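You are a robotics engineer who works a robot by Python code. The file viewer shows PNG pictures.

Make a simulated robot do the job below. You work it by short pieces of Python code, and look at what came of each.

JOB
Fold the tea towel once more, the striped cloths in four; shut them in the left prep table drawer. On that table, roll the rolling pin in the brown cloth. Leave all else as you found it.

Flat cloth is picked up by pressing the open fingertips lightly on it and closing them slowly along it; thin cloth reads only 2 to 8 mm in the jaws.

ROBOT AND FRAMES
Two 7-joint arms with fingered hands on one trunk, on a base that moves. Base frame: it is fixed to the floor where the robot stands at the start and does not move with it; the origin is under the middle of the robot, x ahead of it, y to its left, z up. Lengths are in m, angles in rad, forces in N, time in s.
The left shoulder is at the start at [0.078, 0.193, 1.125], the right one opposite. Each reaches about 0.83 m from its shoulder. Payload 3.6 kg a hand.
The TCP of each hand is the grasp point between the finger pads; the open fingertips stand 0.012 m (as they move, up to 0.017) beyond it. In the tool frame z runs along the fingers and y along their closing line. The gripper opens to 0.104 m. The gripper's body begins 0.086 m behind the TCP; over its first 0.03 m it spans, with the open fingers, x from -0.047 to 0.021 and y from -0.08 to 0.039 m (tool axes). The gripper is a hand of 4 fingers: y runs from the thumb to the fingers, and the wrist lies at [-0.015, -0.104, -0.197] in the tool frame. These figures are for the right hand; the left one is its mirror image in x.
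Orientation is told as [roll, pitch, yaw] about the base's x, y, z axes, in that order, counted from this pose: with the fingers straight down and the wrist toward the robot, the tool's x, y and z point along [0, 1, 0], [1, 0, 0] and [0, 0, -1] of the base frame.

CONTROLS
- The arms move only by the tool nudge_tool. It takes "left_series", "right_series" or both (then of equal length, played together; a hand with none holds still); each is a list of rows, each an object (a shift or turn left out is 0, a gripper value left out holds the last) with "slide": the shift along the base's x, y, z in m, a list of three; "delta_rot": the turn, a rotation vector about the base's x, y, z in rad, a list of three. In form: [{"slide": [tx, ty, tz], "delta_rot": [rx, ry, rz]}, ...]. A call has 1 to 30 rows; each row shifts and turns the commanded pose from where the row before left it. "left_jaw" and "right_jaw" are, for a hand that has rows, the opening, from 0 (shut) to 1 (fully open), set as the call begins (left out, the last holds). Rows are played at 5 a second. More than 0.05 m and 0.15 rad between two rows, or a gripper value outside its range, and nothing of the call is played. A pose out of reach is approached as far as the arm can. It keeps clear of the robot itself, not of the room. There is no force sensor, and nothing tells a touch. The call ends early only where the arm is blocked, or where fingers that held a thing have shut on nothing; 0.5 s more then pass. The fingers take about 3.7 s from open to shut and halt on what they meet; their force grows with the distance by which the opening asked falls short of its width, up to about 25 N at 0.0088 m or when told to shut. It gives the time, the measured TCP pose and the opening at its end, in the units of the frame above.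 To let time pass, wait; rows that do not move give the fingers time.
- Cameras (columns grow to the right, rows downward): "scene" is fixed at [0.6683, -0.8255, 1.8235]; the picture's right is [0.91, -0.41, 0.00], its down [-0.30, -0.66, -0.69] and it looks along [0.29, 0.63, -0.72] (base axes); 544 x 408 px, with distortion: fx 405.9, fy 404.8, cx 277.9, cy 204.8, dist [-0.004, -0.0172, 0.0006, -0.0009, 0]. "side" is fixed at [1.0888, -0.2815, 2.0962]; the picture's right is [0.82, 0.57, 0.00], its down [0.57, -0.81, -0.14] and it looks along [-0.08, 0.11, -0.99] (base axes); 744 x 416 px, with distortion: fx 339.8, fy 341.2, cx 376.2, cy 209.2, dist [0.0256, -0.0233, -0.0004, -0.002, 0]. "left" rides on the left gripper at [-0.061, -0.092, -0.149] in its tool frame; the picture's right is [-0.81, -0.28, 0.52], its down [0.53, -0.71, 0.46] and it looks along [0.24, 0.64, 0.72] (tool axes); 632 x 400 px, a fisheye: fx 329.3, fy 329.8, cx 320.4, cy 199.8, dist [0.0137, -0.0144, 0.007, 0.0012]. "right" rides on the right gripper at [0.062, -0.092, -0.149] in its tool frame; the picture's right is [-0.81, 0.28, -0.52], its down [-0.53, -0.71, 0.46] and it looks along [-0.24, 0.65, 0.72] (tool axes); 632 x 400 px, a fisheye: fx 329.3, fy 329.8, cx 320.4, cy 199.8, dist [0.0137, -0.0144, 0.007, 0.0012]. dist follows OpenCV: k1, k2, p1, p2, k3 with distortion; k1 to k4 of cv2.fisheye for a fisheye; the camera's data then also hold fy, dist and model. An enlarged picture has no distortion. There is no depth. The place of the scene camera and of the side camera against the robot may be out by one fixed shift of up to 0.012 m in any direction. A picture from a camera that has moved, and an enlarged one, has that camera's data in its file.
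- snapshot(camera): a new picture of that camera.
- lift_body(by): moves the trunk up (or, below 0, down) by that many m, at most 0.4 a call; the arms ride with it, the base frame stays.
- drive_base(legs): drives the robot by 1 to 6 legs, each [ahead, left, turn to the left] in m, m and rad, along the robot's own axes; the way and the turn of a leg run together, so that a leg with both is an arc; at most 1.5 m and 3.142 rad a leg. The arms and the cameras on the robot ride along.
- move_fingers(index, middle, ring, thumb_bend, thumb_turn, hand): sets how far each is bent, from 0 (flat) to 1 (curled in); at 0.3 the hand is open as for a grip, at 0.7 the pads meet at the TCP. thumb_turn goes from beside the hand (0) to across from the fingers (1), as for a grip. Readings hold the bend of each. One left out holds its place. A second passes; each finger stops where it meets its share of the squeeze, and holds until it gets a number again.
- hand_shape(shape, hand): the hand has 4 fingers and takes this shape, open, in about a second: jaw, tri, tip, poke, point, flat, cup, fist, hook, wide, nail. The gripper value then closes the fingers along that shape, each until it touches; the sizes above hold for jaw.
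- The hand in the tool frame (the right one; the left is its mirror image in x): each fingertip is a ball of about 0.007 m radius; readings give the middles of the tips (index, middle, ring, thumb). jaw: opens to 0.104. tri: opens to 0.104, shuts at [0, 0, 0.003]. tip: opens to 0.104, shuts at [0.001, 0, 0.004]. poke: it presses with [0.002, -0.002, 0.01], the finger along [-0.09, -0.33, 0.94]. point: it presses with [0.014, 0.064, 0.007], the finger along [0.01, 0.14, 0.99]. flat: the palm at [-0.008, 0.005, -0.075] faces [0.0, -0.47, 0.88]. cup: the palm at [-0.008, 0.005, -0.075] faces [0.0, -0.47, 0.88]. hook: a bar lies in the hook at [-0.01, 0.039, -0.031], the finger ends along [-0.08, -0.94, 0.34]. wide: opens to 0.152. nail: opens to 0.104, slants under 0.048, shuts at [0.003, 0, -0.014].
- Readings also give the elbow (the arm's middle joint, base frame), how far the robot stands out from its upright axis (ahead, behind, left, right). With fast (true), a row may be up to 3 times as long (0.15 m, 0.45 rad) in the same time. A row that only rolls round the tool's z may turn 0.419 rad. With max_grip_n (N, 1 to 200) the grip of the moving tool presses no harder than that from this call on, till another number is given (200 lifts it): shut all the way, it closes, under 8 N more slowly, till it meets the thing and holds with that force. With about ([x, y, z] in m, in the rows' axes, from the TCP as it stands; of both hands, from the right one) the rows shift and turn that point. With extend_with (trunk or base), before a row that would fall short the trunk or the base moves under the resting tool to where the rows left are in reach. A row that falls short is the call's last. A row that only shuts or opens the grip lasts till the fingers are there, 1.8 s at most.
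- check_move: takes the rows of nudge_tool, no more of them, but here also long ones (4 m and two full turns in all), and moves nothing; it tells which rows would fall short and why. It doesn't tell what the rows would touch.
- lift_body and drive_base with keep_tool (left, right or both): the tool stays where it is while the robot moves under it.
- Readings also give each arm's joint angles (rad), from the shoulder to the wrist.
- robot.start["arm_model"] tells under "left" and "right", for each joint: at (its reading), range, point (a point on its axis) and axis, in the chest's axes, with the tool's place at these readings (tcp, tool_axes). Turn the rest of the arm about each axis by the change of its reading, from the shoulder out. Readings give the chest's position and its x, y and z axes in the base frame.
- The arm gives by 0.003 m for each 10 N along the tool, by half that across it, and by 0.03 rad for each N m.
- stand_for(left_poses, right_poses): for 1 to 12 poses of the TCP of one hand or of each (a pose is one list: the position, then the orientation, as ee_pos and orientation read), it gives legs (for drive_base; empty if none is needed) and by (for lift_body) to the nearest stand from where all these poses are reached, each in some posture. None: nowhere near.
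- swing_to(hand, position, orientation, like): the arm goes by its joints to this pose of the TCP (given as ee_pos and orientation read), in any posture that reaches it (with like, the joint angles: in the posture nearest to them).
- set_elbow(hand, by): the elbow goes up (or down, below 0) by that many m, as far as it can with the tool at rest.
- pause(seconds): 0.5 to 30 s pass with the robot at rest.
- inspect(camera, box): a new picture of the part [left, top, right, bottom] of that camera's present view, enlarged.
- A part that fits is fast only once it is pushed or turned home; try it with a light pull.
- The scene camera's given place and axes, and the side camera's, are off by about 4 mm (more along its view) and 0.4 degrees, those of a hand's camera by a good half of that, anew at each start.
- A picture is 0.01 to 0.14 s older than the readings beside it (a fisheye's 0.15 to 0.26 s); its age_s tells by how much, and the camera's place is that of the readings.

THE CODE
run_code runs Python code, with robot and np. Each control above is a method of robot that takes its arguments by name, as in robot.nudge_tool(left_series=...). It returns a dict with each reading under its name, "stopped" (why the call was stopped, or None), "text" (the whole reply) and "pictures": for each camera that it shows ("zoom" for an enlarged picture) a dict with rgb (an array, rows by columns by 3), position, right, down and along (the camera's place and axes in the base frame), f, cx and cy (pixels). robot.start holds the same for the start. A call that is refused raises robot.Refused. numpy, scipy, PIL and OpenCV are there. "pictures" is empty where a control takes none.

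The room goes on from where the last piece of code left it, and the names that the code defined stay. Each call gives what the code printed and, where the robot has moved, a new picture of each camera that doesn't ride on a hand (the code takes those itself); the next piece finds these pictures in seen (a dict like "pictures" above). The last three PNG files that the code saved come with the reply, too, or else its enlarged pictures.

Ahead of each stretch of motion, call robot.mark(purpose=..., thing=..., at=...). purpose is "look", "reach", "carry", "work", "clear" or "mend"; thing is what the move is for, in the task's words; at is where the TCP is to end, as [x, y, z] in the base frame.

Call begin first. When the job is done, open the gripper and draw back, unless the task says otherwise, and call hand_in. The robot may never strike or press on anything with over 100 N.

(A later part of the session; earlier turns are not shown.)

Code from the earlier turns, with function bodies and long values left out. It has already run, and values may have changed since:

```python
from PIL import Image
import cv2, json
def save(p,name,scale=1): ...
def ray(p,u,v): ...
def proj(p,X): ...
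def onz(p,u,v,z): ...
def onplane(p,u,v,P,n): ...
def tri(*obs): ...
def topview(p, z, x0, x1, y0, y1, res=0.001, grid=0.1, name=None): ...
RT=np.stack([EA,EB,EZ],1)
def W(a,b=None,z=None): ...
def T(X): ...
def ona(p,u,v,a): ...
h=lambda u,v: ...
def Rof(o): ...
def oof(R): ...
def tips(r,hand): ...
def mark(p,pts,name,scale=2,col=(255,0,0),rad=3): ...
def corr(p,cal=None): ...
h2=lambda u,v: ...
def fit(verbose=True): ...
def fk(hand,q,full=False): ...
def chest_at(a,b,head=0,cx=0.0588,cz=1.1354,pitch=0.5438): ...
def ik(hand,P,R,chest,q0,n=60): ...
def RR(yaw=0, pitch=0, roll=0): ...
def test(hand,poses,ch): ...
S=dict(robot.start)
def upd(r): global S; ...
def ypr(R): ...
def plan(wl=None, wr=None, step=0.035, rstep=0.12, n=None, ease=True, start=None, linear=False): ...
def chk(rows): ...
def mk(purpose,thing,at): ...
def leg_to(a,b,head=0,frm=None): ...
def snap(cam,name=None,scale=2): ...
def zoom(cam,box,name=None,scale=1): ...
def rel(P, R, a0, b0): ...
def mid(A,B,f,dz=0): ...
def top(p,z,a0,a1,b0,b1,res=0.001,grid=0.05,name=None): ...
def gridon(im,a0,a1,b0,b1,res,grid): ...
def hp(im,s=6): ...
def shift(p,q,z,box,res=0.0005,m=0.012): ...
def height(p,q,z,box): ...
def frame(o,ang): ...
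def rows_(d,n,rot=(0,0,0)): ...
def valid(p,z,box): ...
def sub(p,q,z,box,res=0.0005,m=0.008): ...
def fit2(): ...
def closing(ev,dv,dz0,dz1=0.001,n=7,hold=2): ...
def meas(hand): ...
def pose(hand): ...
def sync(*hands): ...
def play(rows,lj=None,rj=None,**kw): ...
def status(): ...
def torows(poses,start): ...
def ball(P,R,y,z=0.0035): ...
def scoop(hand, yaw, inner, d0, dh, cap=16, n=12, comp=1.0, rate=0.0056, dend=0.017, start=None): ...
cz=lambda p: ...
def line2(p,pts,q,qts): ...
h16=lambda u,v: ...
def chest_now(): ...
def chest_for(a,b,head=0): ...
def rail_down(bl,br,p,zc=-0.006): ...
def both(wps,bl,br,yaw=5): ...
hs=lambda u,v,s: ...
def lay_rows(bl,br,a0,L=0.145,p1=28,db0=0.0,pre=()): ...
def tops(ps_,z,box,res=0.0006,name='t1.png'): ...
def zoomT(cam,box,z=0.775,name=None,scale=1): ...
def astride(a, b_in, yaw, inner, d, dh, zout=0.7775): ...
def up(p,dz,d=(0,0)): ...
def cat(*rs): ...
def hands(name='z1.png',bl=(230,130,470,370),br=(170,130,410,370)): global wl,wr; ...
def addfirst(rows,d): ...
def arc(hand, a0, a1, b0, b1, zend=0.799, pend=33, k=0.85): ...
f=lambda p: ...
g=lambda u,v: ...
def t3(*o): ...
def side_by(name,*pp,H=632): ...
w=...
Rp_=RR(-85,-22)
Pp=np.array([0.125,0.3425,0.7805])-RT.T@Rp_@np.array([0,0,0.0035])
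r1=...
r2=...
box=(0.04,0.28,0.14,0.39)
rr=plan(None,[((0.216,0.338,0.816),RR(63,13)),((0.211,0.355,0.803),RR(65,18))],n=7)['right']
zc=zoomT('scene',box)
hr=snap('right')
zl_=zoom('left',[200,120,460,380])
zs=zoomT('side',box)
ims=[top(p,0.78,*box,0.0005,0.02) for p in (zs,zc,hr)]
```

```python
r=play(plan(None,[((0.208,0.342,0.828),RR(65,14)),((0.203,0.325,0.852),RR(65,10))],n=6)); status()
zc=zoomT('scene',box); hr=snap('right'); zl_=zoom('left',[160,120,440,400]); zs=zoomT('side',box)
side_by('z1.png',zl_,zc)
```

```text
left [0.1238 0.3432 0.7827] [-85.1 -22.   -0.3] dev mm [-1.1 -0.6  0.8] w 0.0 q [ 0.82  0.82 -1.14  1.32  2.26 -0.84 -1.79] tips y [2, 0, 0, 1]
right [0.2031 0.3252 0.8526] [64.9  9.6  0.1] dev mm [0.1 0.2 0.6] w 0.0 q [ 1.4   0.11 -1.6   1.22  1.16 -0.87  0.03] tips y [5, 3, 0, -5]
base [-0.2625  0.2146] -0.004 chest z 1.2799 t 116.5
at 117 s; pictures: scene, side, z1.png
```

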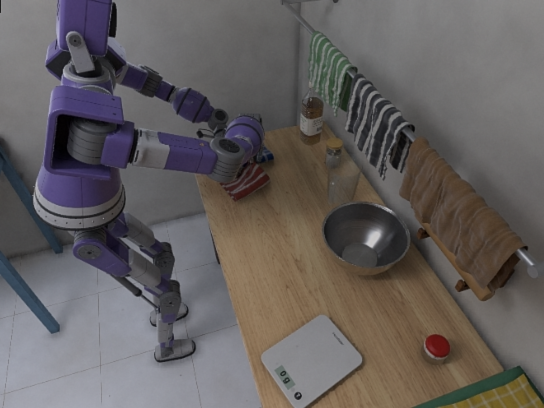

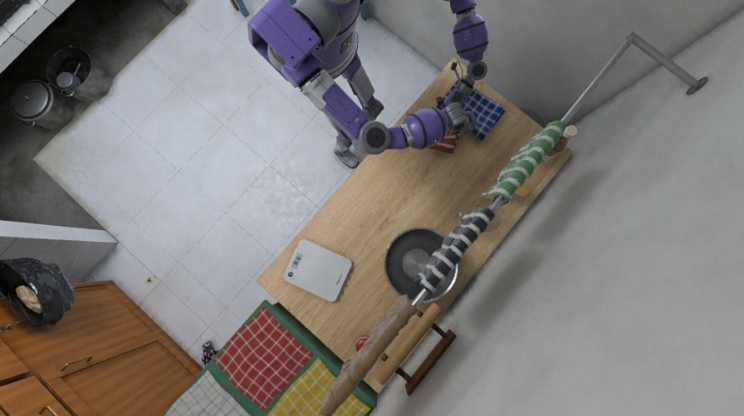

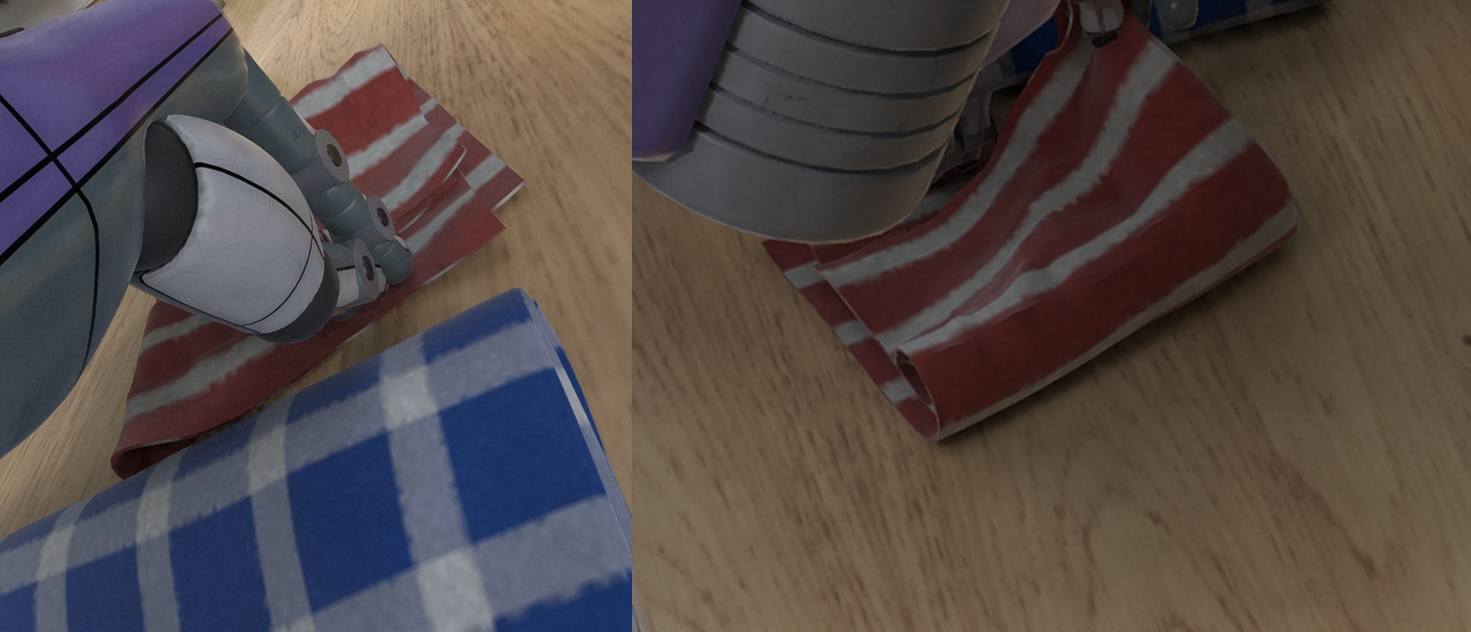

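```python
zr2=zoom('right',[60,160,380,400]); zc2=zoom('scene',[216,160,276,205]); side_by('z1.png',zr2,zc2,H=820); print(zr2['rgb'].shape,zc2['rgb'].shape)
```

```text
(632, 632, 3) (410, 544, 3)
at 119 s; pictures: z1.png
```

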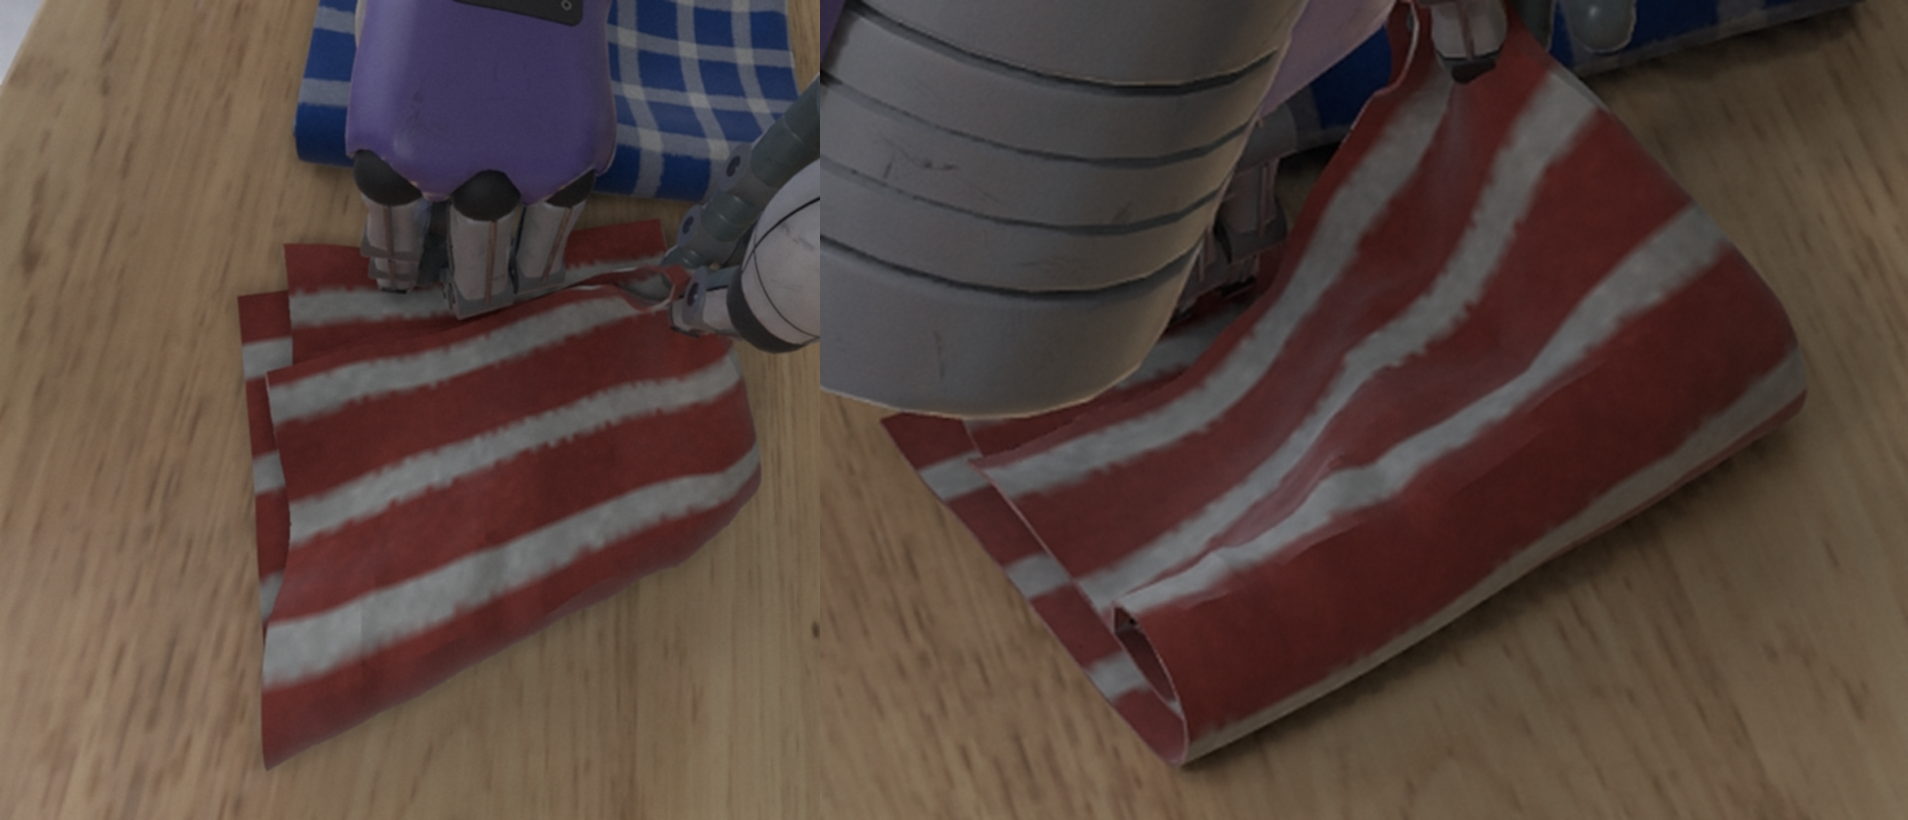

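```python
g1=astride(0.104,0.272,-87,+1,0.067,0.002,zout=0.7785)
r1=plan([((0.118,0.338,0.805),RR(-86,-16)),up(g1,0.028)],None,n=8)
r2=plan([g1],None,n=4,start={'left':up(g1,0.028)})
r=play(cat(r1,r2),lj=0.5); status(); print(T(tips(S,'left')))
zr2=zoom('right',[60,160,380,400]); zl_=zoom('left',[230,130,470,370]); side_by('z1.png',zr2,zl_)
```

```text
left [0.102  0.3047 0.7844] [-87.2  -2.5   0.1] dev mm [-0.3 -0.9  1.9] w 0.0518 q [ 1.09  0.81 -1.52  1.63  1.62 -0.62 -1.01] tips y [33, 33, 34, -34]
right [0.2032 0.3253 0.8524] [64.9  9.7  0.1] dev mm [0.2 0.3 0.4] w 0.0 q [ 1.4   0.11 -1.6   1.21  1.17 -0.87  0.02] tips y [5, 3, 0, -5]
base [-0.2625  0.2146] -0.004 chest z 1.2808 t 123.7
[[0.0975 0.2715 0.782 ]
 [0.1141 0.2725 0.782 ]
 [0.1324 0.2724 0.7862]
 [0.1    0.3387 0.7802]]
at 124 s; pictures: scene, side, z1.png
```

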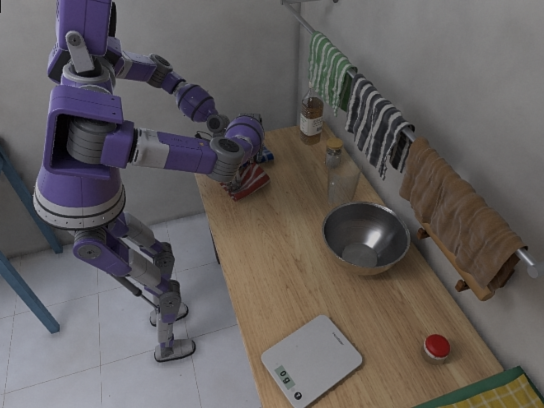

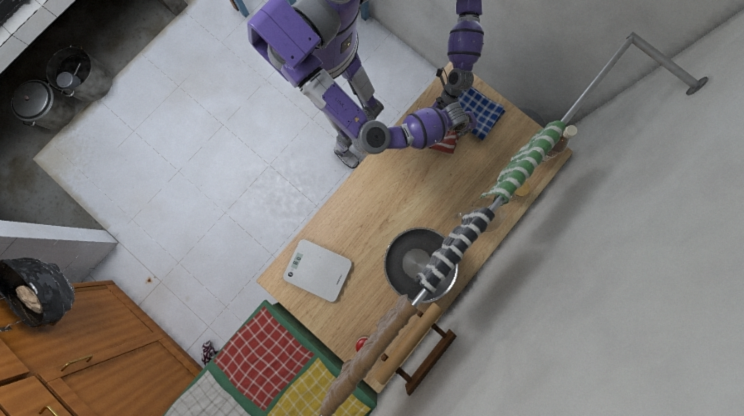

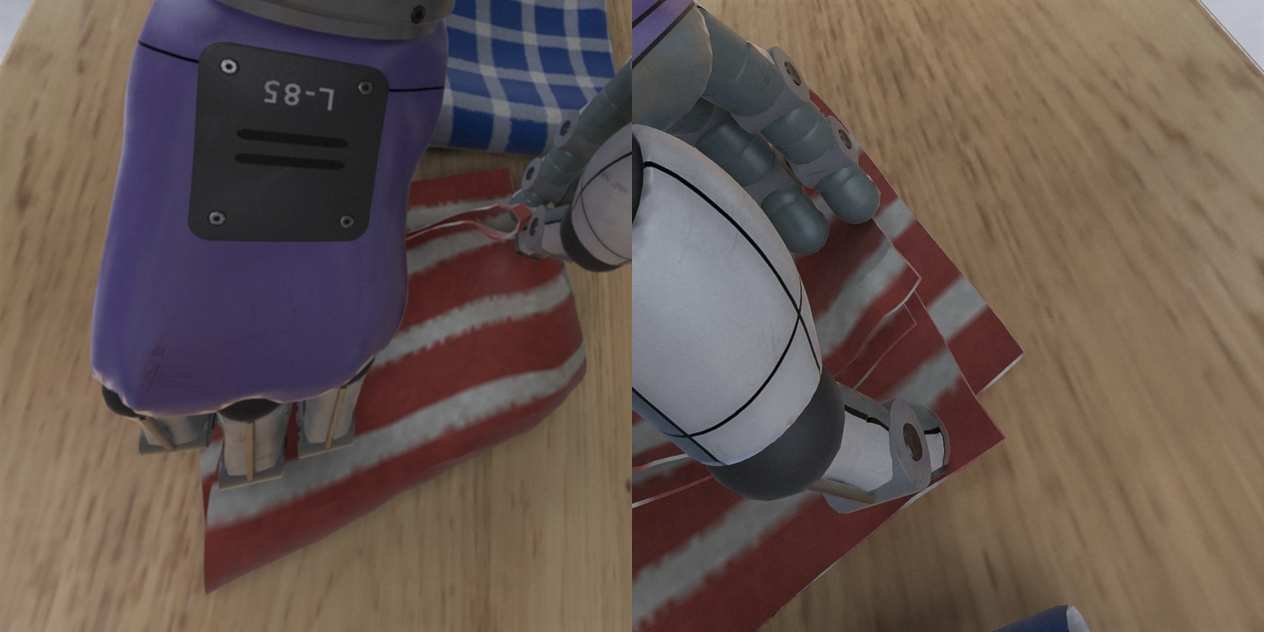

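```python
rl=rows_((0,0.004,0.0007),1)+rows_((0,0.014,0),5)
r=play({'left':rl},lj=0.16); status(); print(T(tips(S,'left')))
zr2=zoom('right',[60,160,380,400]); zl_=zoom('left',[230,130,470,370]); zc=zoomT('scene',box); side_by('z1.png',zc,zl_)
```

```text
left [0.1022 0.3222 0.7843] [-87.1  -2.6   0.2] dev mm [-0.1 -1.4  1.1] w 0.0109 q [ 1.07  0.85 -1.49  1.62  1.67 -0.64 -1.08] tips y [9, 12, 8, -8]
right [0.2032 0.3252 0.8523] [64.9  9.7  0.1] dev mm [0.2 0.2 0.3] w 0.0 q [ 1.4   0.11 -1.6   1.21  1.17 -0.87  0.02] tips y [5, 3, 0, -5]
base [-0.2625  0.2146] -0.004 chest z 1.2808 t 125.4
[[0.0967 0.3124 0.7812]
 [0.1138 0.3103 0.783 ]
 [0.1307 0.3155 0.7837]
 [0.1009 0.3305 0.7828]]
at 126 s; pictures: scene, side, z1.png
```

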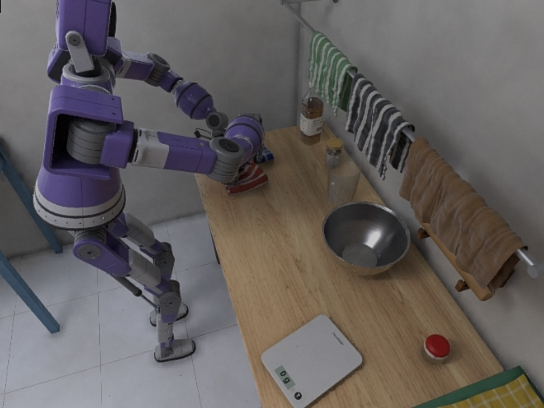

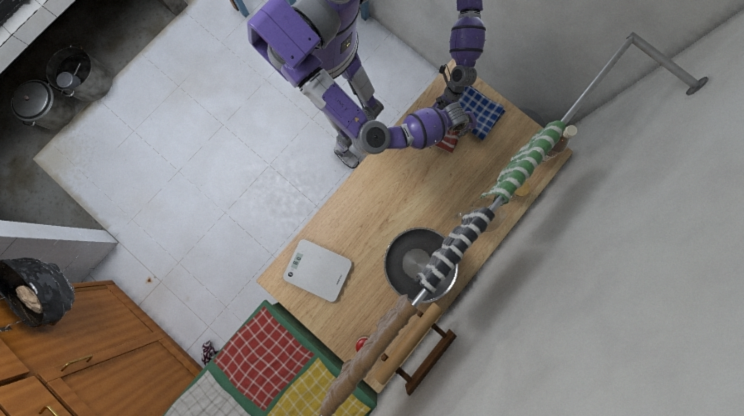

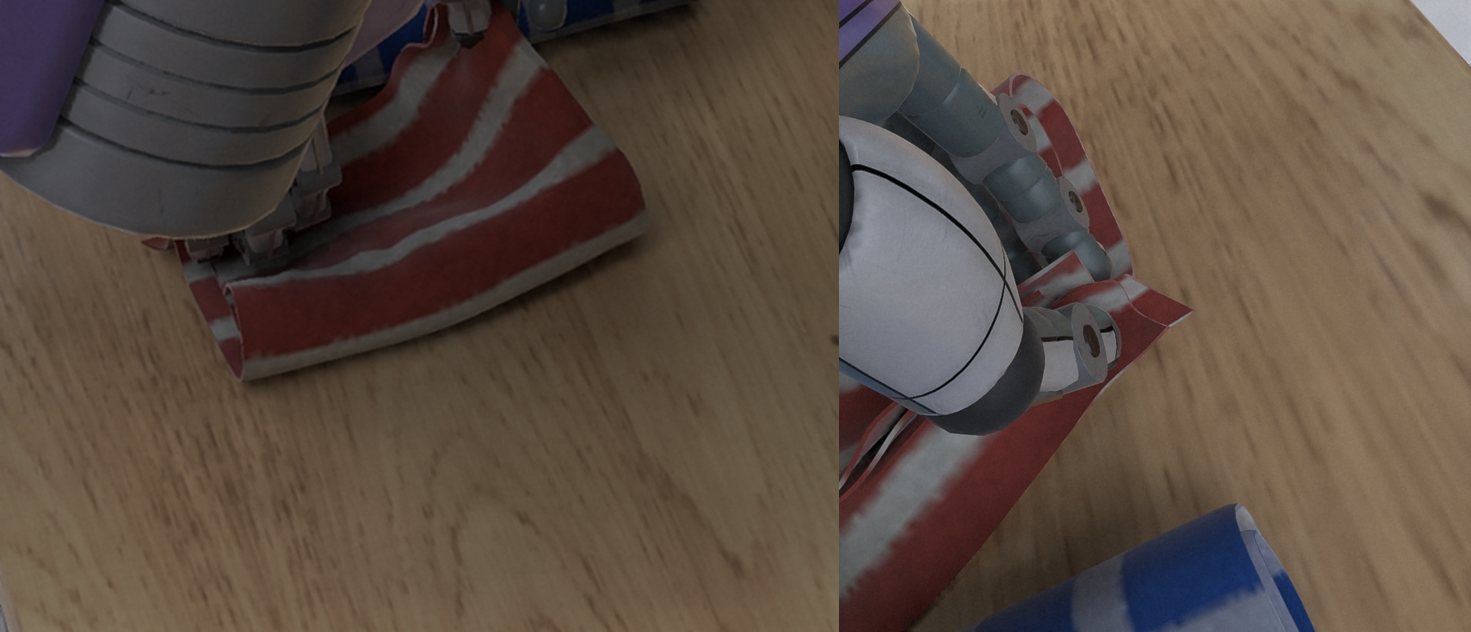

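```python
zl_=zoom('left',[280,190,390,300]); zr2=zoom('right',[80,190,260,370]); zc2=zoom('scene',[216,168,252,195]); side_by('z1.png',zl_,zr2,zc2)
```

```text
at 126 s; pictures: none, as the robot has not moved
```

View /workdir/runs/start0/z1.png

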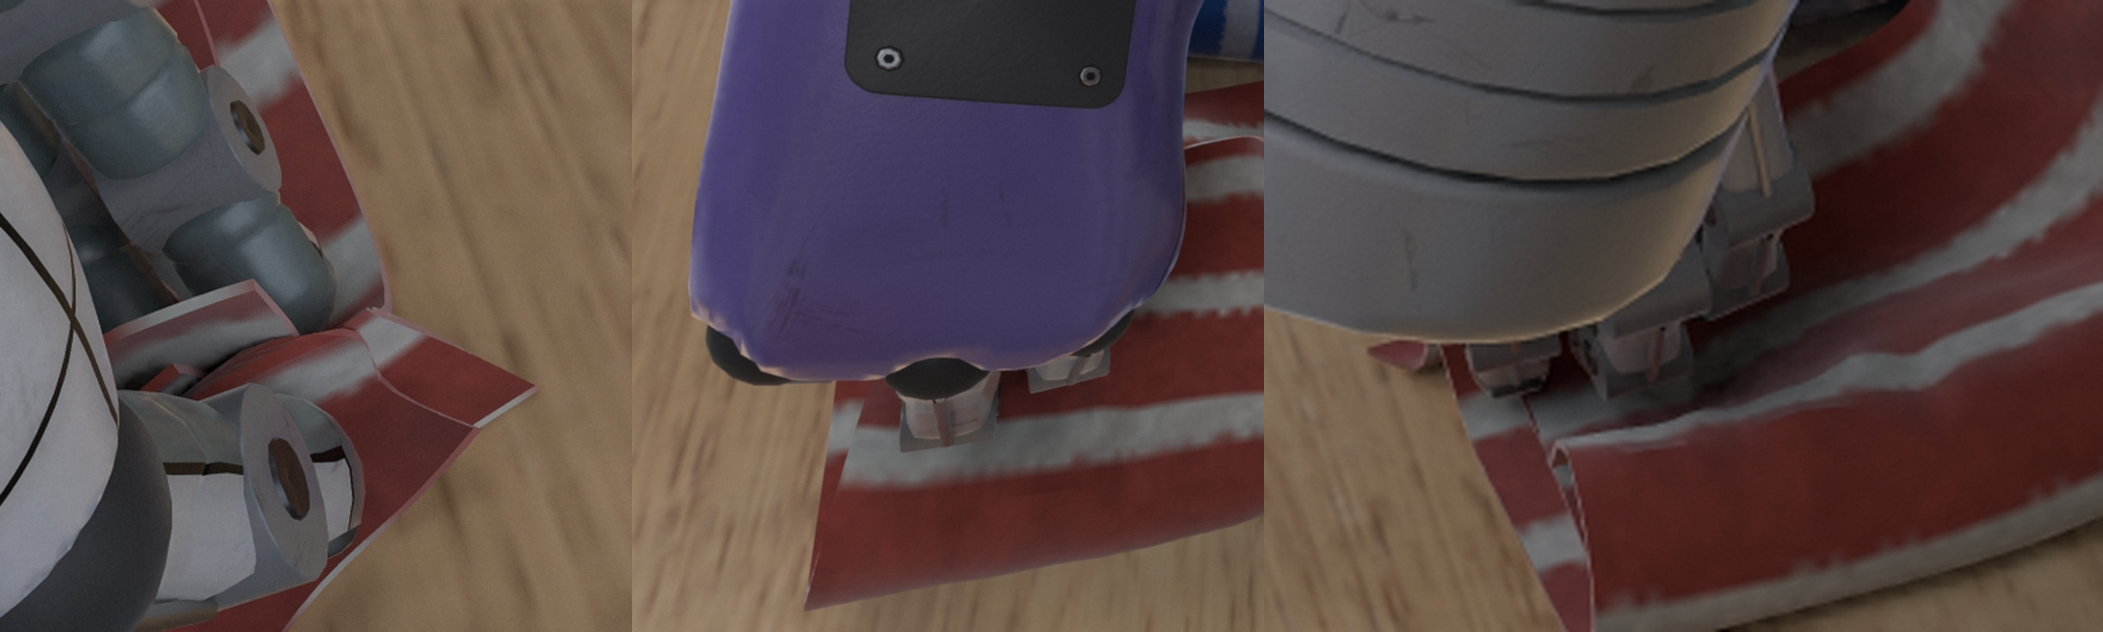

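```python
rl=rows_((0,-0.004,0),1)+rows_((0,-0.013,0),5)
r=play({'left':rl},lj=0.5)
rows=plan([((0.095,0.315,0.82),RR(-88,-10,10)),((0.075,0.345,0.845),RR(-90,-25,28))],[((0.203,0.32,0.86),RR(65,10)),((0.203,0.305,0.882),RR(68,8))],step=0.014)
r=play(rows); status()
zr2=zoom('right',[60,160,380,400]); zl_=zoom('left',[200,130,470,400]); zc=zoom('scene',[210,150,282,204]); side_by('z1.png',zr2,zl_,zc)
```

```text
left [0.0744 0.3447 0.8454] [-90.  -25.   27.9] dev mm [-0.6 -0.3  0.4] w 0.0505 q [ 0.3   1.08 -0.8   1.89  2.39 -0.39 -2.26] tips y [33, 33, 33, -34]
right [0.2036 0.3052 0.8816] [67.9  8.   0.1] dev mm [ 0.6  0.2 -0.4] w 0.0 q [ 1.44  0.21 -1.57  1.35  1.21 -0.9  -0.02] tips y [5, 3, 0, -5]
base [-0.2625  0.2146] -0.004 chest z 1.28 t 129.9
at 130 s; pictures: scene, side
```

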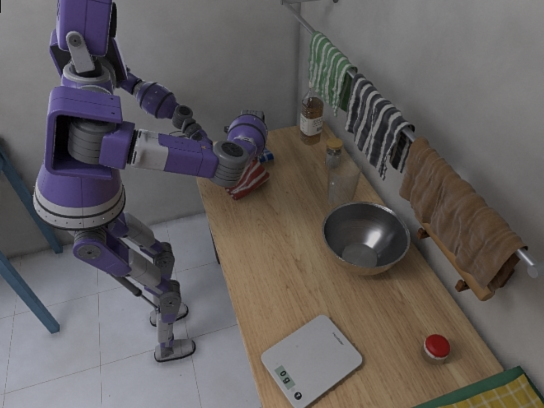

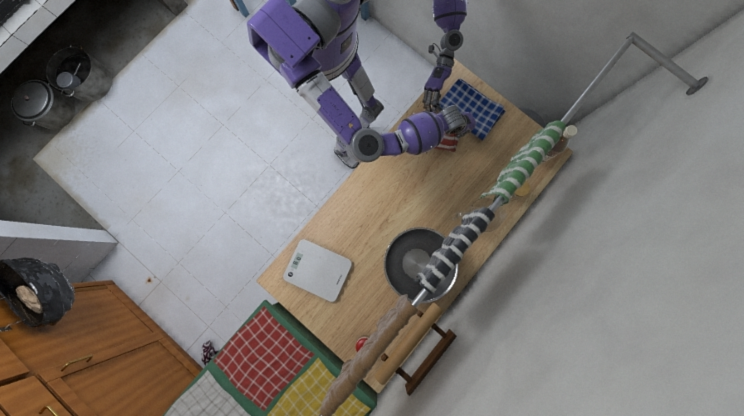

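View /workdir/runs/start0/z1.png

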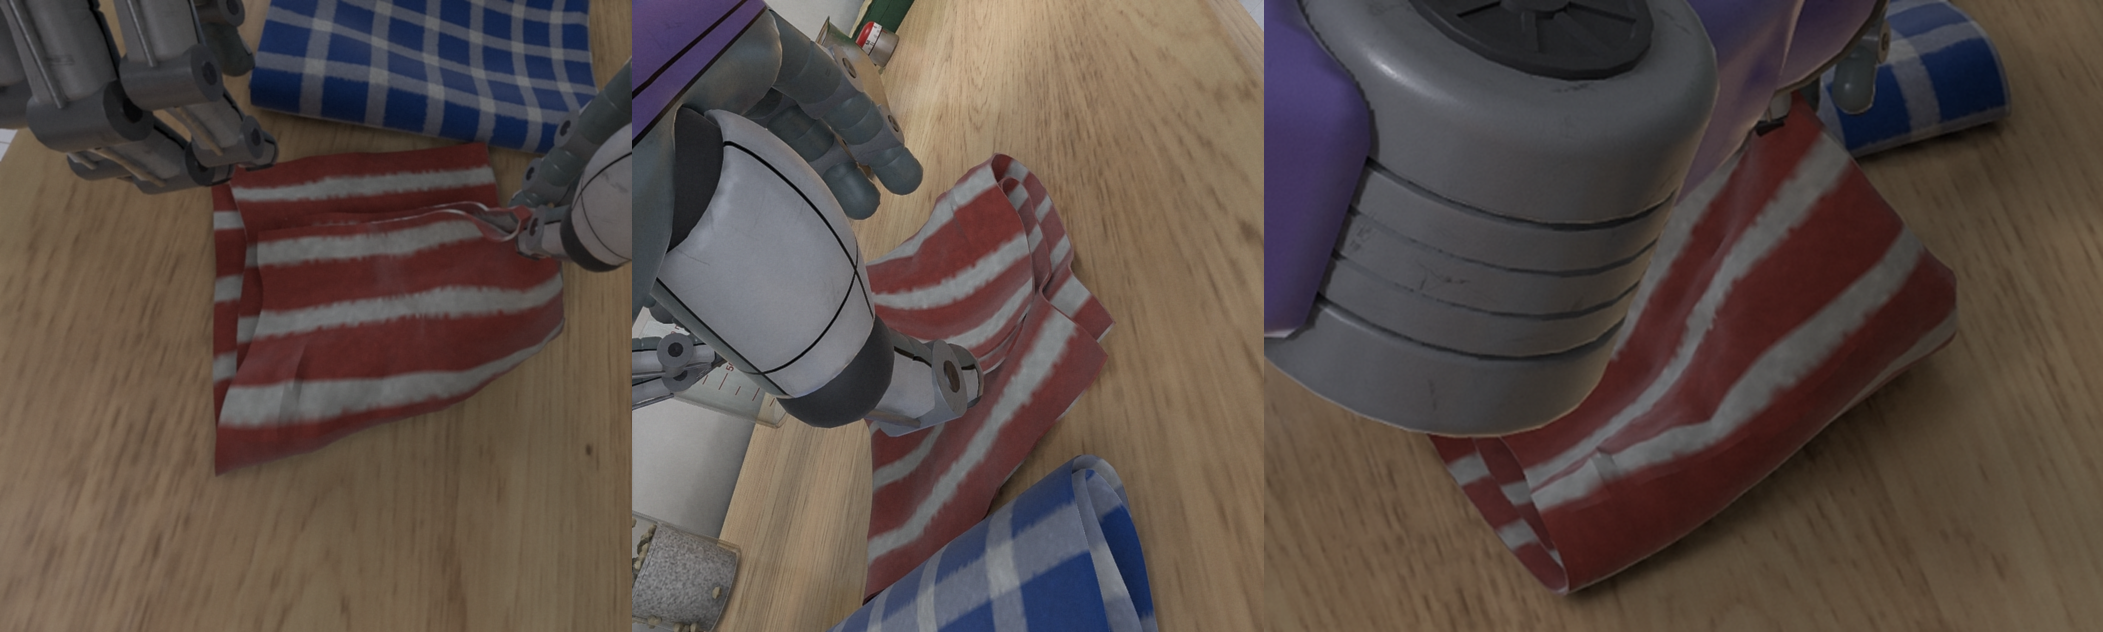

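```python
def side_by(name,*pp,H=632):
    ims=[p if isinstance(p,np.ndarray) else p['rgb'] for p in pp]
    im=np.hstack([cv2.resize(i,(int(round(i.shape[1]*H/i.shape[0])),H),interpolation=cv2.INTER_CUBIC) for i in ims])
    if im.shape[1]>1900: print('scaled by',1900/im.shape[1]); im=cv2.resize(im,None,fx=1900/im.shape[1],fy=1900/im.shape[1],interpolation=cv2.INTER_AREA)
    Image.fromarray(im).save(name)
zl2=zoom('left',[310,220,430,340]); zr3=zoom('right',[170,210,350,330])
side_by('z1.png',zl2,zr3)
```

```text
at 130 s; pictures: z1.png
```

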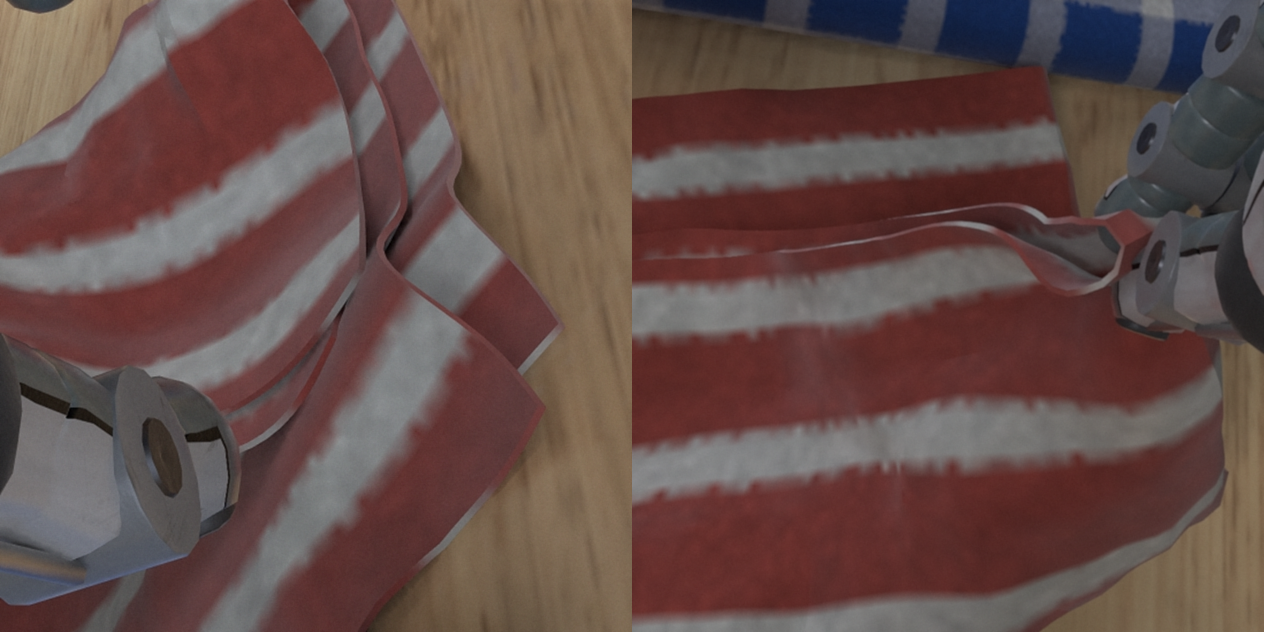

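```python
def curve3(p,pts,q,qts):
    qts=np.array(qts,float); qq=np.vstack([np.linspace(qts[i],qts[i+1],15) for i in range(len(qts)-1)]); out=[]
    for uv in pts:
        best=min(((tri((p,*uv),(q,*w))) for w in qq),key=lambda t:t[1][0]); out.append((T(best[0]),best[1][0]))
    return out
for X in curve3(zl2,[(362,265),(335,320),(290,372),(230,410)],zr2,[(258,232),(330,226),(390,217),(440,208),(470,208)]): print(X)
for X in curve3(zl2,[(300,410),(245,450)],zr2,[(262,222),(330,214),(390,210),(440,203),(470,202)]): print(X)
print('corner',T(tri((zl2,362,265),(zr2,258,232))[0]),'lower corner',T(onz(zl2,545,408,0.772)),T(onz(zl2,562,325,0.771)),'far',T(onz(zr3,412,68,0.785)), 'ridge',T(tri((zl2,383,250),(zr2,246,225))[0]))
```

```text
(array([0.0995, 0.3082, 0.7821]), 0.0005)
(array([0.1087, 0.311 , 0.7805]), 0.0004)
(array([0.1218, 0.3135, 0.7806]), 0.0003)
(array([0.1333, 0.3155, 0.7845]), 0.0001)
(array([0.1213, 0.3201, 0.779 ]), 0.0)
(array([0.1324, 0.3223, 0.7821]), 0.0001)
corner [0.0995 0.3082 0.7821] lower corner [0.0762 0.3431 0.772 ] [0.0714 0.3323 0.771 ] far [0.2146 0.381  0.785 ] ridge [0.0935 0.3105 0.783 ]
at 130 s; pictures: none, as the robot has not moved
```

```python
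def cen(c,R): return (np.array(c,float)-RT.T@R@np.array([0,0,0.0035]),R)
Rl=RR(-90,-34,24)
rows=plan([cen((0.125,0.335,0.815),Rl),cen((0.152,0.322,0.801),Rl),cen((0.155,0.288,0.799),Rl)],None,step=0.012)
r=play(rows,lj=0.3); status(); print(T(tips(S,'left')))
zl2=zoom('left',[240,170,440,370]); zr3=zoom('right',[130,190,350,370]); side_by('z1.png',zl2,zr3)
```

```text
left [0.153  0.2891 0.8017] [-90.4 -34.   24.2] dev mm [-0.6 -0.7  0. ] w 0.0264 q [ 0.55  0.7  -0.85  1.39  2.41 -0.69 -2.28] tips y [19, 20, 16, -16]
right [0.2035 0.3051 0.8817] [67.9  8.   0.1] dev mm [ 0.5  0.1 -0.3] w 0.0 q [ 1.44  0.21 -1.57  1.35  1.21 -0.89 -0.02] tips y [5, 3, 0, -5]
base [-0.2625  0.2146] -0.004 chest z 1.2803 t 133.2
[[0.1483 0.2704 0.8083]
 [0.1633 0.2734 0.8137]
 [0.1771 0.2817 0.82  ]
 [0.1532 0.3016 0.7906]]
at 133 s; pictures: scene, side, z1.png
```

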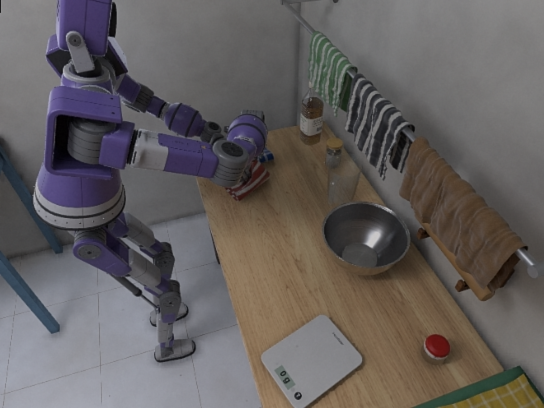

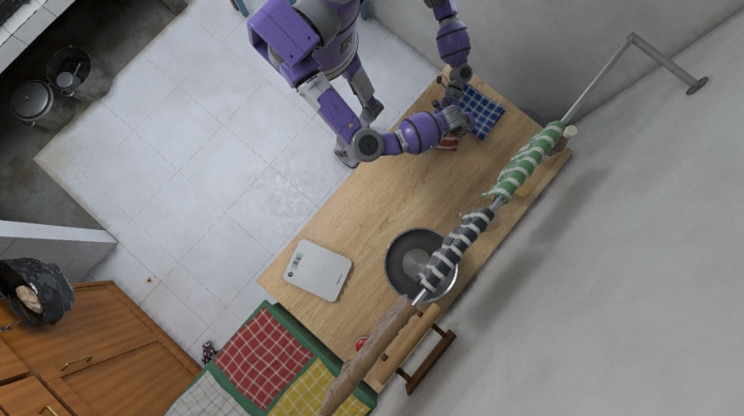

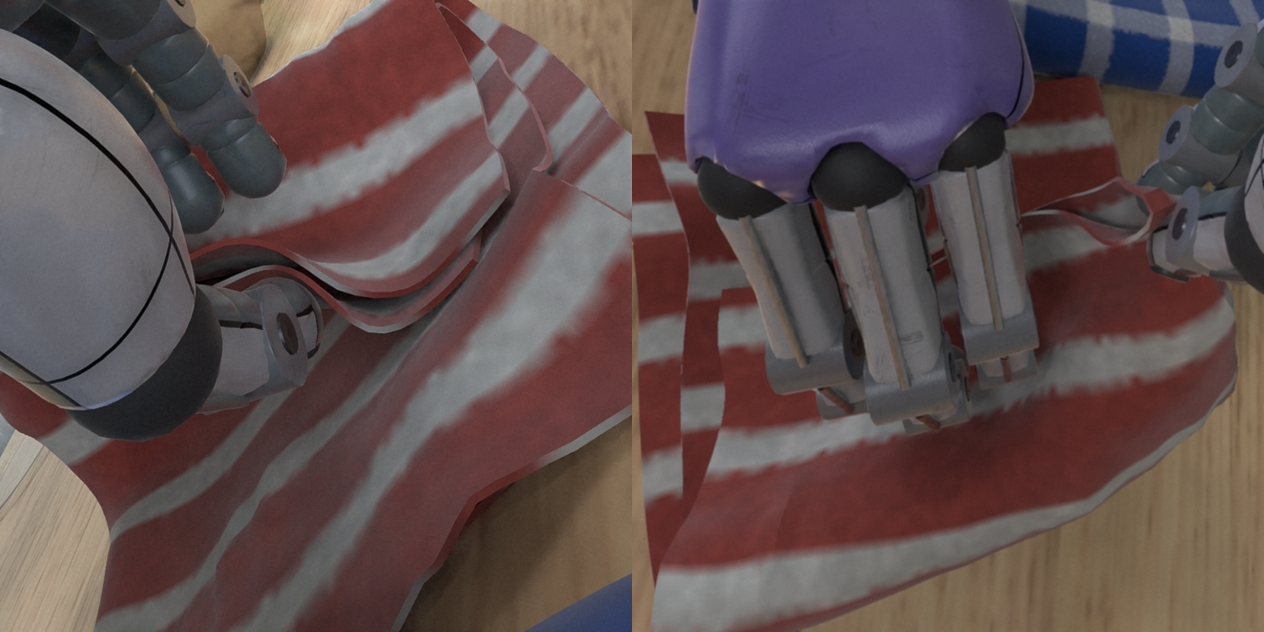

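```python
rows=plan([cen((0.143,0.283,0.800),RR(-90,-34,20)),cen((0.128,0.279,0.801),RR(-90,-34,14))],None,n=7)
r=play(rows); status(); print(T(tips(S,'left')))
zl2=zoom('left',[240,170,440,370]); zr3=zoom('right',[130,190,350,370]); side_by('z1.png',zl2,zr3)
```

```text
left [0.1262 0.2804 0.8039] [-90.  -33.8  13.8] dev mm [-1.  -0.5  0.1] w 0.0307 q [ 0.62  0.74 -0.96  1.41  2.37 -0.74 -2.09] tips y [22, 24, 23, -23]
right [0.2035 0.3052 0.8816] [67.9  8.   0.1] dev mm [ 0.5  0.2 -0.4] w 0.0 q [ 1.44  0.21 -1.57  1.35  1.21 -0.89 -0.02] tips y [5, 3, 0, -5]
base [-0.2625  0.2146] -0.004 chest z 1.2803 t 135.2
[[0.1216 0.2595 0.8122]
 [0.1378 0.2599 0.8159]
 [0.1525 0.2649 0.8226]
 [0.1269 0.2976 0.7888]]
at 135 s; pictures: scene, side, z1.png
```

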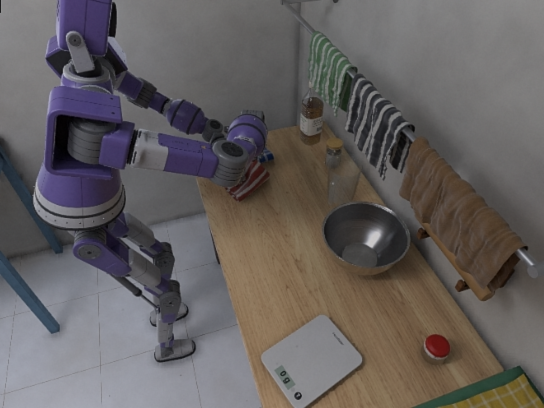

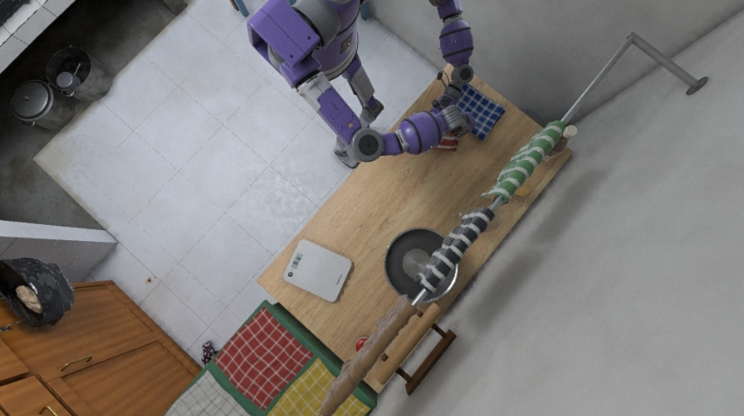

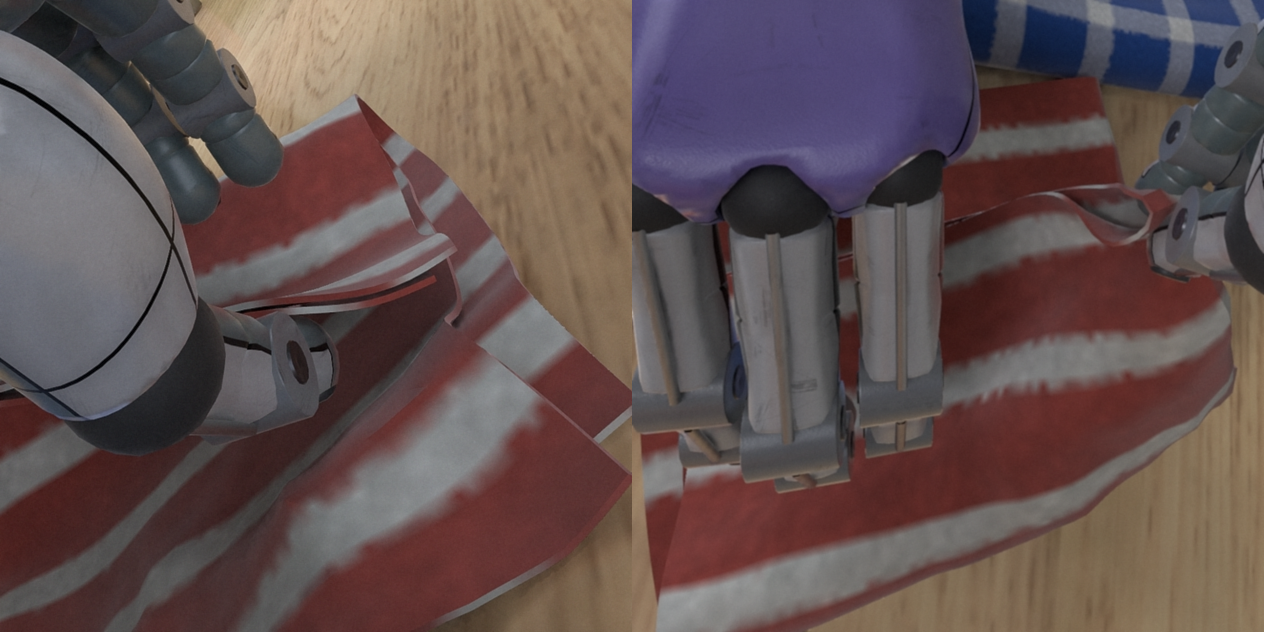

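```python
r=play({'left':rows_((0,0.007,-0.003),5)+rows_((0,0,0.001),2)},lj=0); status()
rows=plan([((0.118,0.290,0.83),RR(-90,-28,8))],[((0.208,0.308,0.868),RR(72,10))],n=5)
r=play(rows); status()
zl2=zoom('left',[240,150,490,400]); zr3=zoom('right',[130,170,360,400]); side_by('z1.png',zl2,zr3)
```

```text
left [0.1266 0.2879 0.8019] [-90.  -33.8  13.9] dev mm [-0.6  0.   0.1] w 0.0 q [ 0.62  0.74 -0.94  1.39  2.37 -0.77 -2.11] tips y [5, 5, 0, -10]
right [0.2034 0.3052 0.8815] [67.9  8.   0.1] dev mm [ 0.4  0.2 -0.5] w 0.0 q [ 1.44  0.21 -1.57  1.35  1.21 -0.89 -0.02] tips y [5, 3, 0, -5]
base [-0.2625  0.2146] -0.004 chest z 1.2803 t 137.2
left [0.1169 0.29   0.8302] [-90.  -27.9   7.8] dev mm [-1.1 -0.   0.2] w 0.0 q [ 0.78  0.85 -1.12  1.55  2.27 -0.7  -1.82] tips y [5, 1, 0, -8]
right [0.2089 0.308  0.8685] [71.8  9.6  0.1] dev mm [ 0.9 -0.   0.5] w 0.0 q [ 1.42  0.16 -1.57  1.23  1.28 -0.9  -0.18] tips y [5, 3, 0, -5]
base [-0.2625  0.2146] -0.004 chest z 1.2807 t 138.7
at 139 s; pictures: scene, side, z1.png
```

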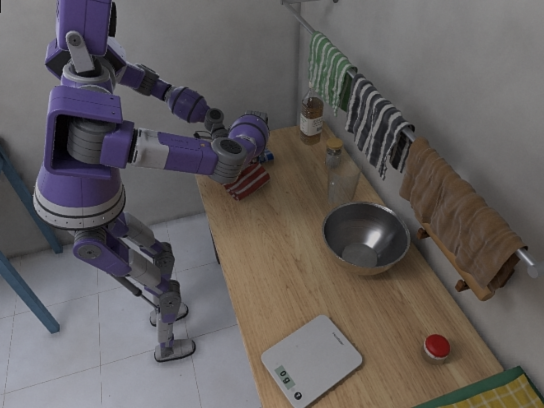

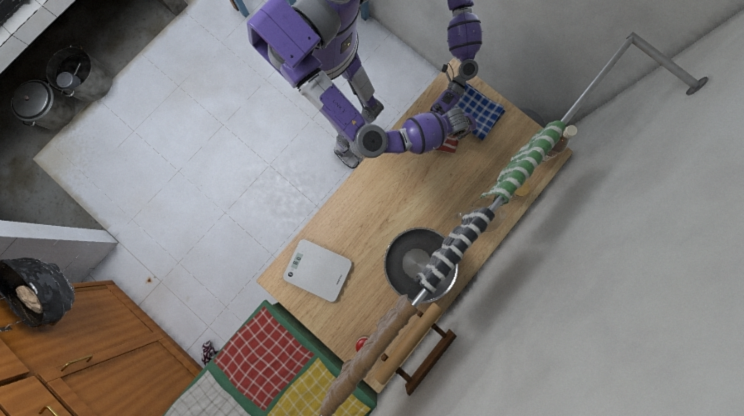

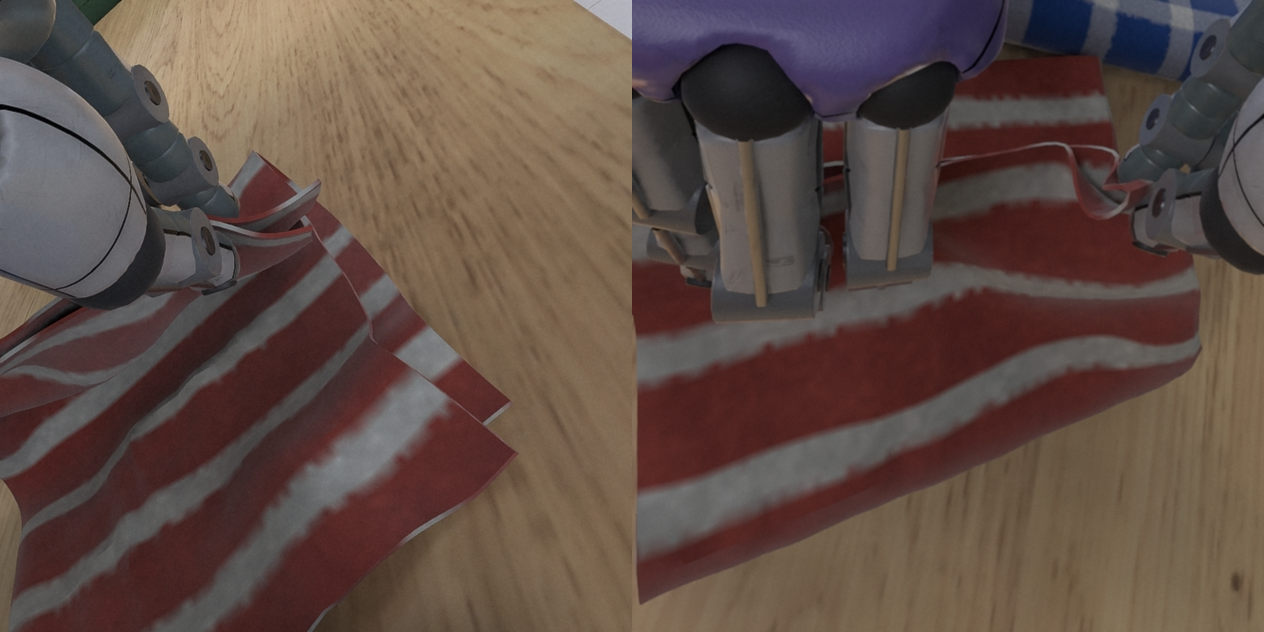

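```python
mk('work','red striped cloth',(0.105,0.339,0.80))
L=[((0.113,0.305,0.852),RR(-84,-26,3)),((0.108,0.329,0.828),RR(-80,-29,0)),((0.105,0.340,0.800),RR(-78,-31,0))]
R_=[((0.209,0.325,0.858),RR(73,12)),((0.207,0.347,0.829),RR(74,16)),((0.206,0.358,0.802),RR(74,19))]
r=play(plan(L,R_,step=0.010)); status()
box=(0.04,0.28,0.17,0.42); zc=zoomT('scene',box); zl2=zoom('left',[200,150,450,400]); zr3=zoom('right',[100,140,360,400]); side_by('z1.png',zl2,zr3,zc,H=560)
```

```text
left [0.1045 0.3398 0.8006] [-78.  -30.7  -0.1] dev mm [-0.5 -0.2  0.6] w 0.0 q [ 0.63  0.88 -1.    1.43  2.45 -0.77 -1.93] tips y [5, 4, 0, -8]
right [0.2059 0.3582 0.8024] [73.7 18.5 -0.2] dev mm [-0.1  0.2  0.4] w 0.0 q [ 1.33 -0.26 -1.59  0.59  1.33 -0.93 -0.44] tips y [5, 3, 0, -5]
base [-0.2625  0.2146] -0.004 chest z 1.2805 t 141.6
at 142 s; pictures: scene, side, z1.png
```

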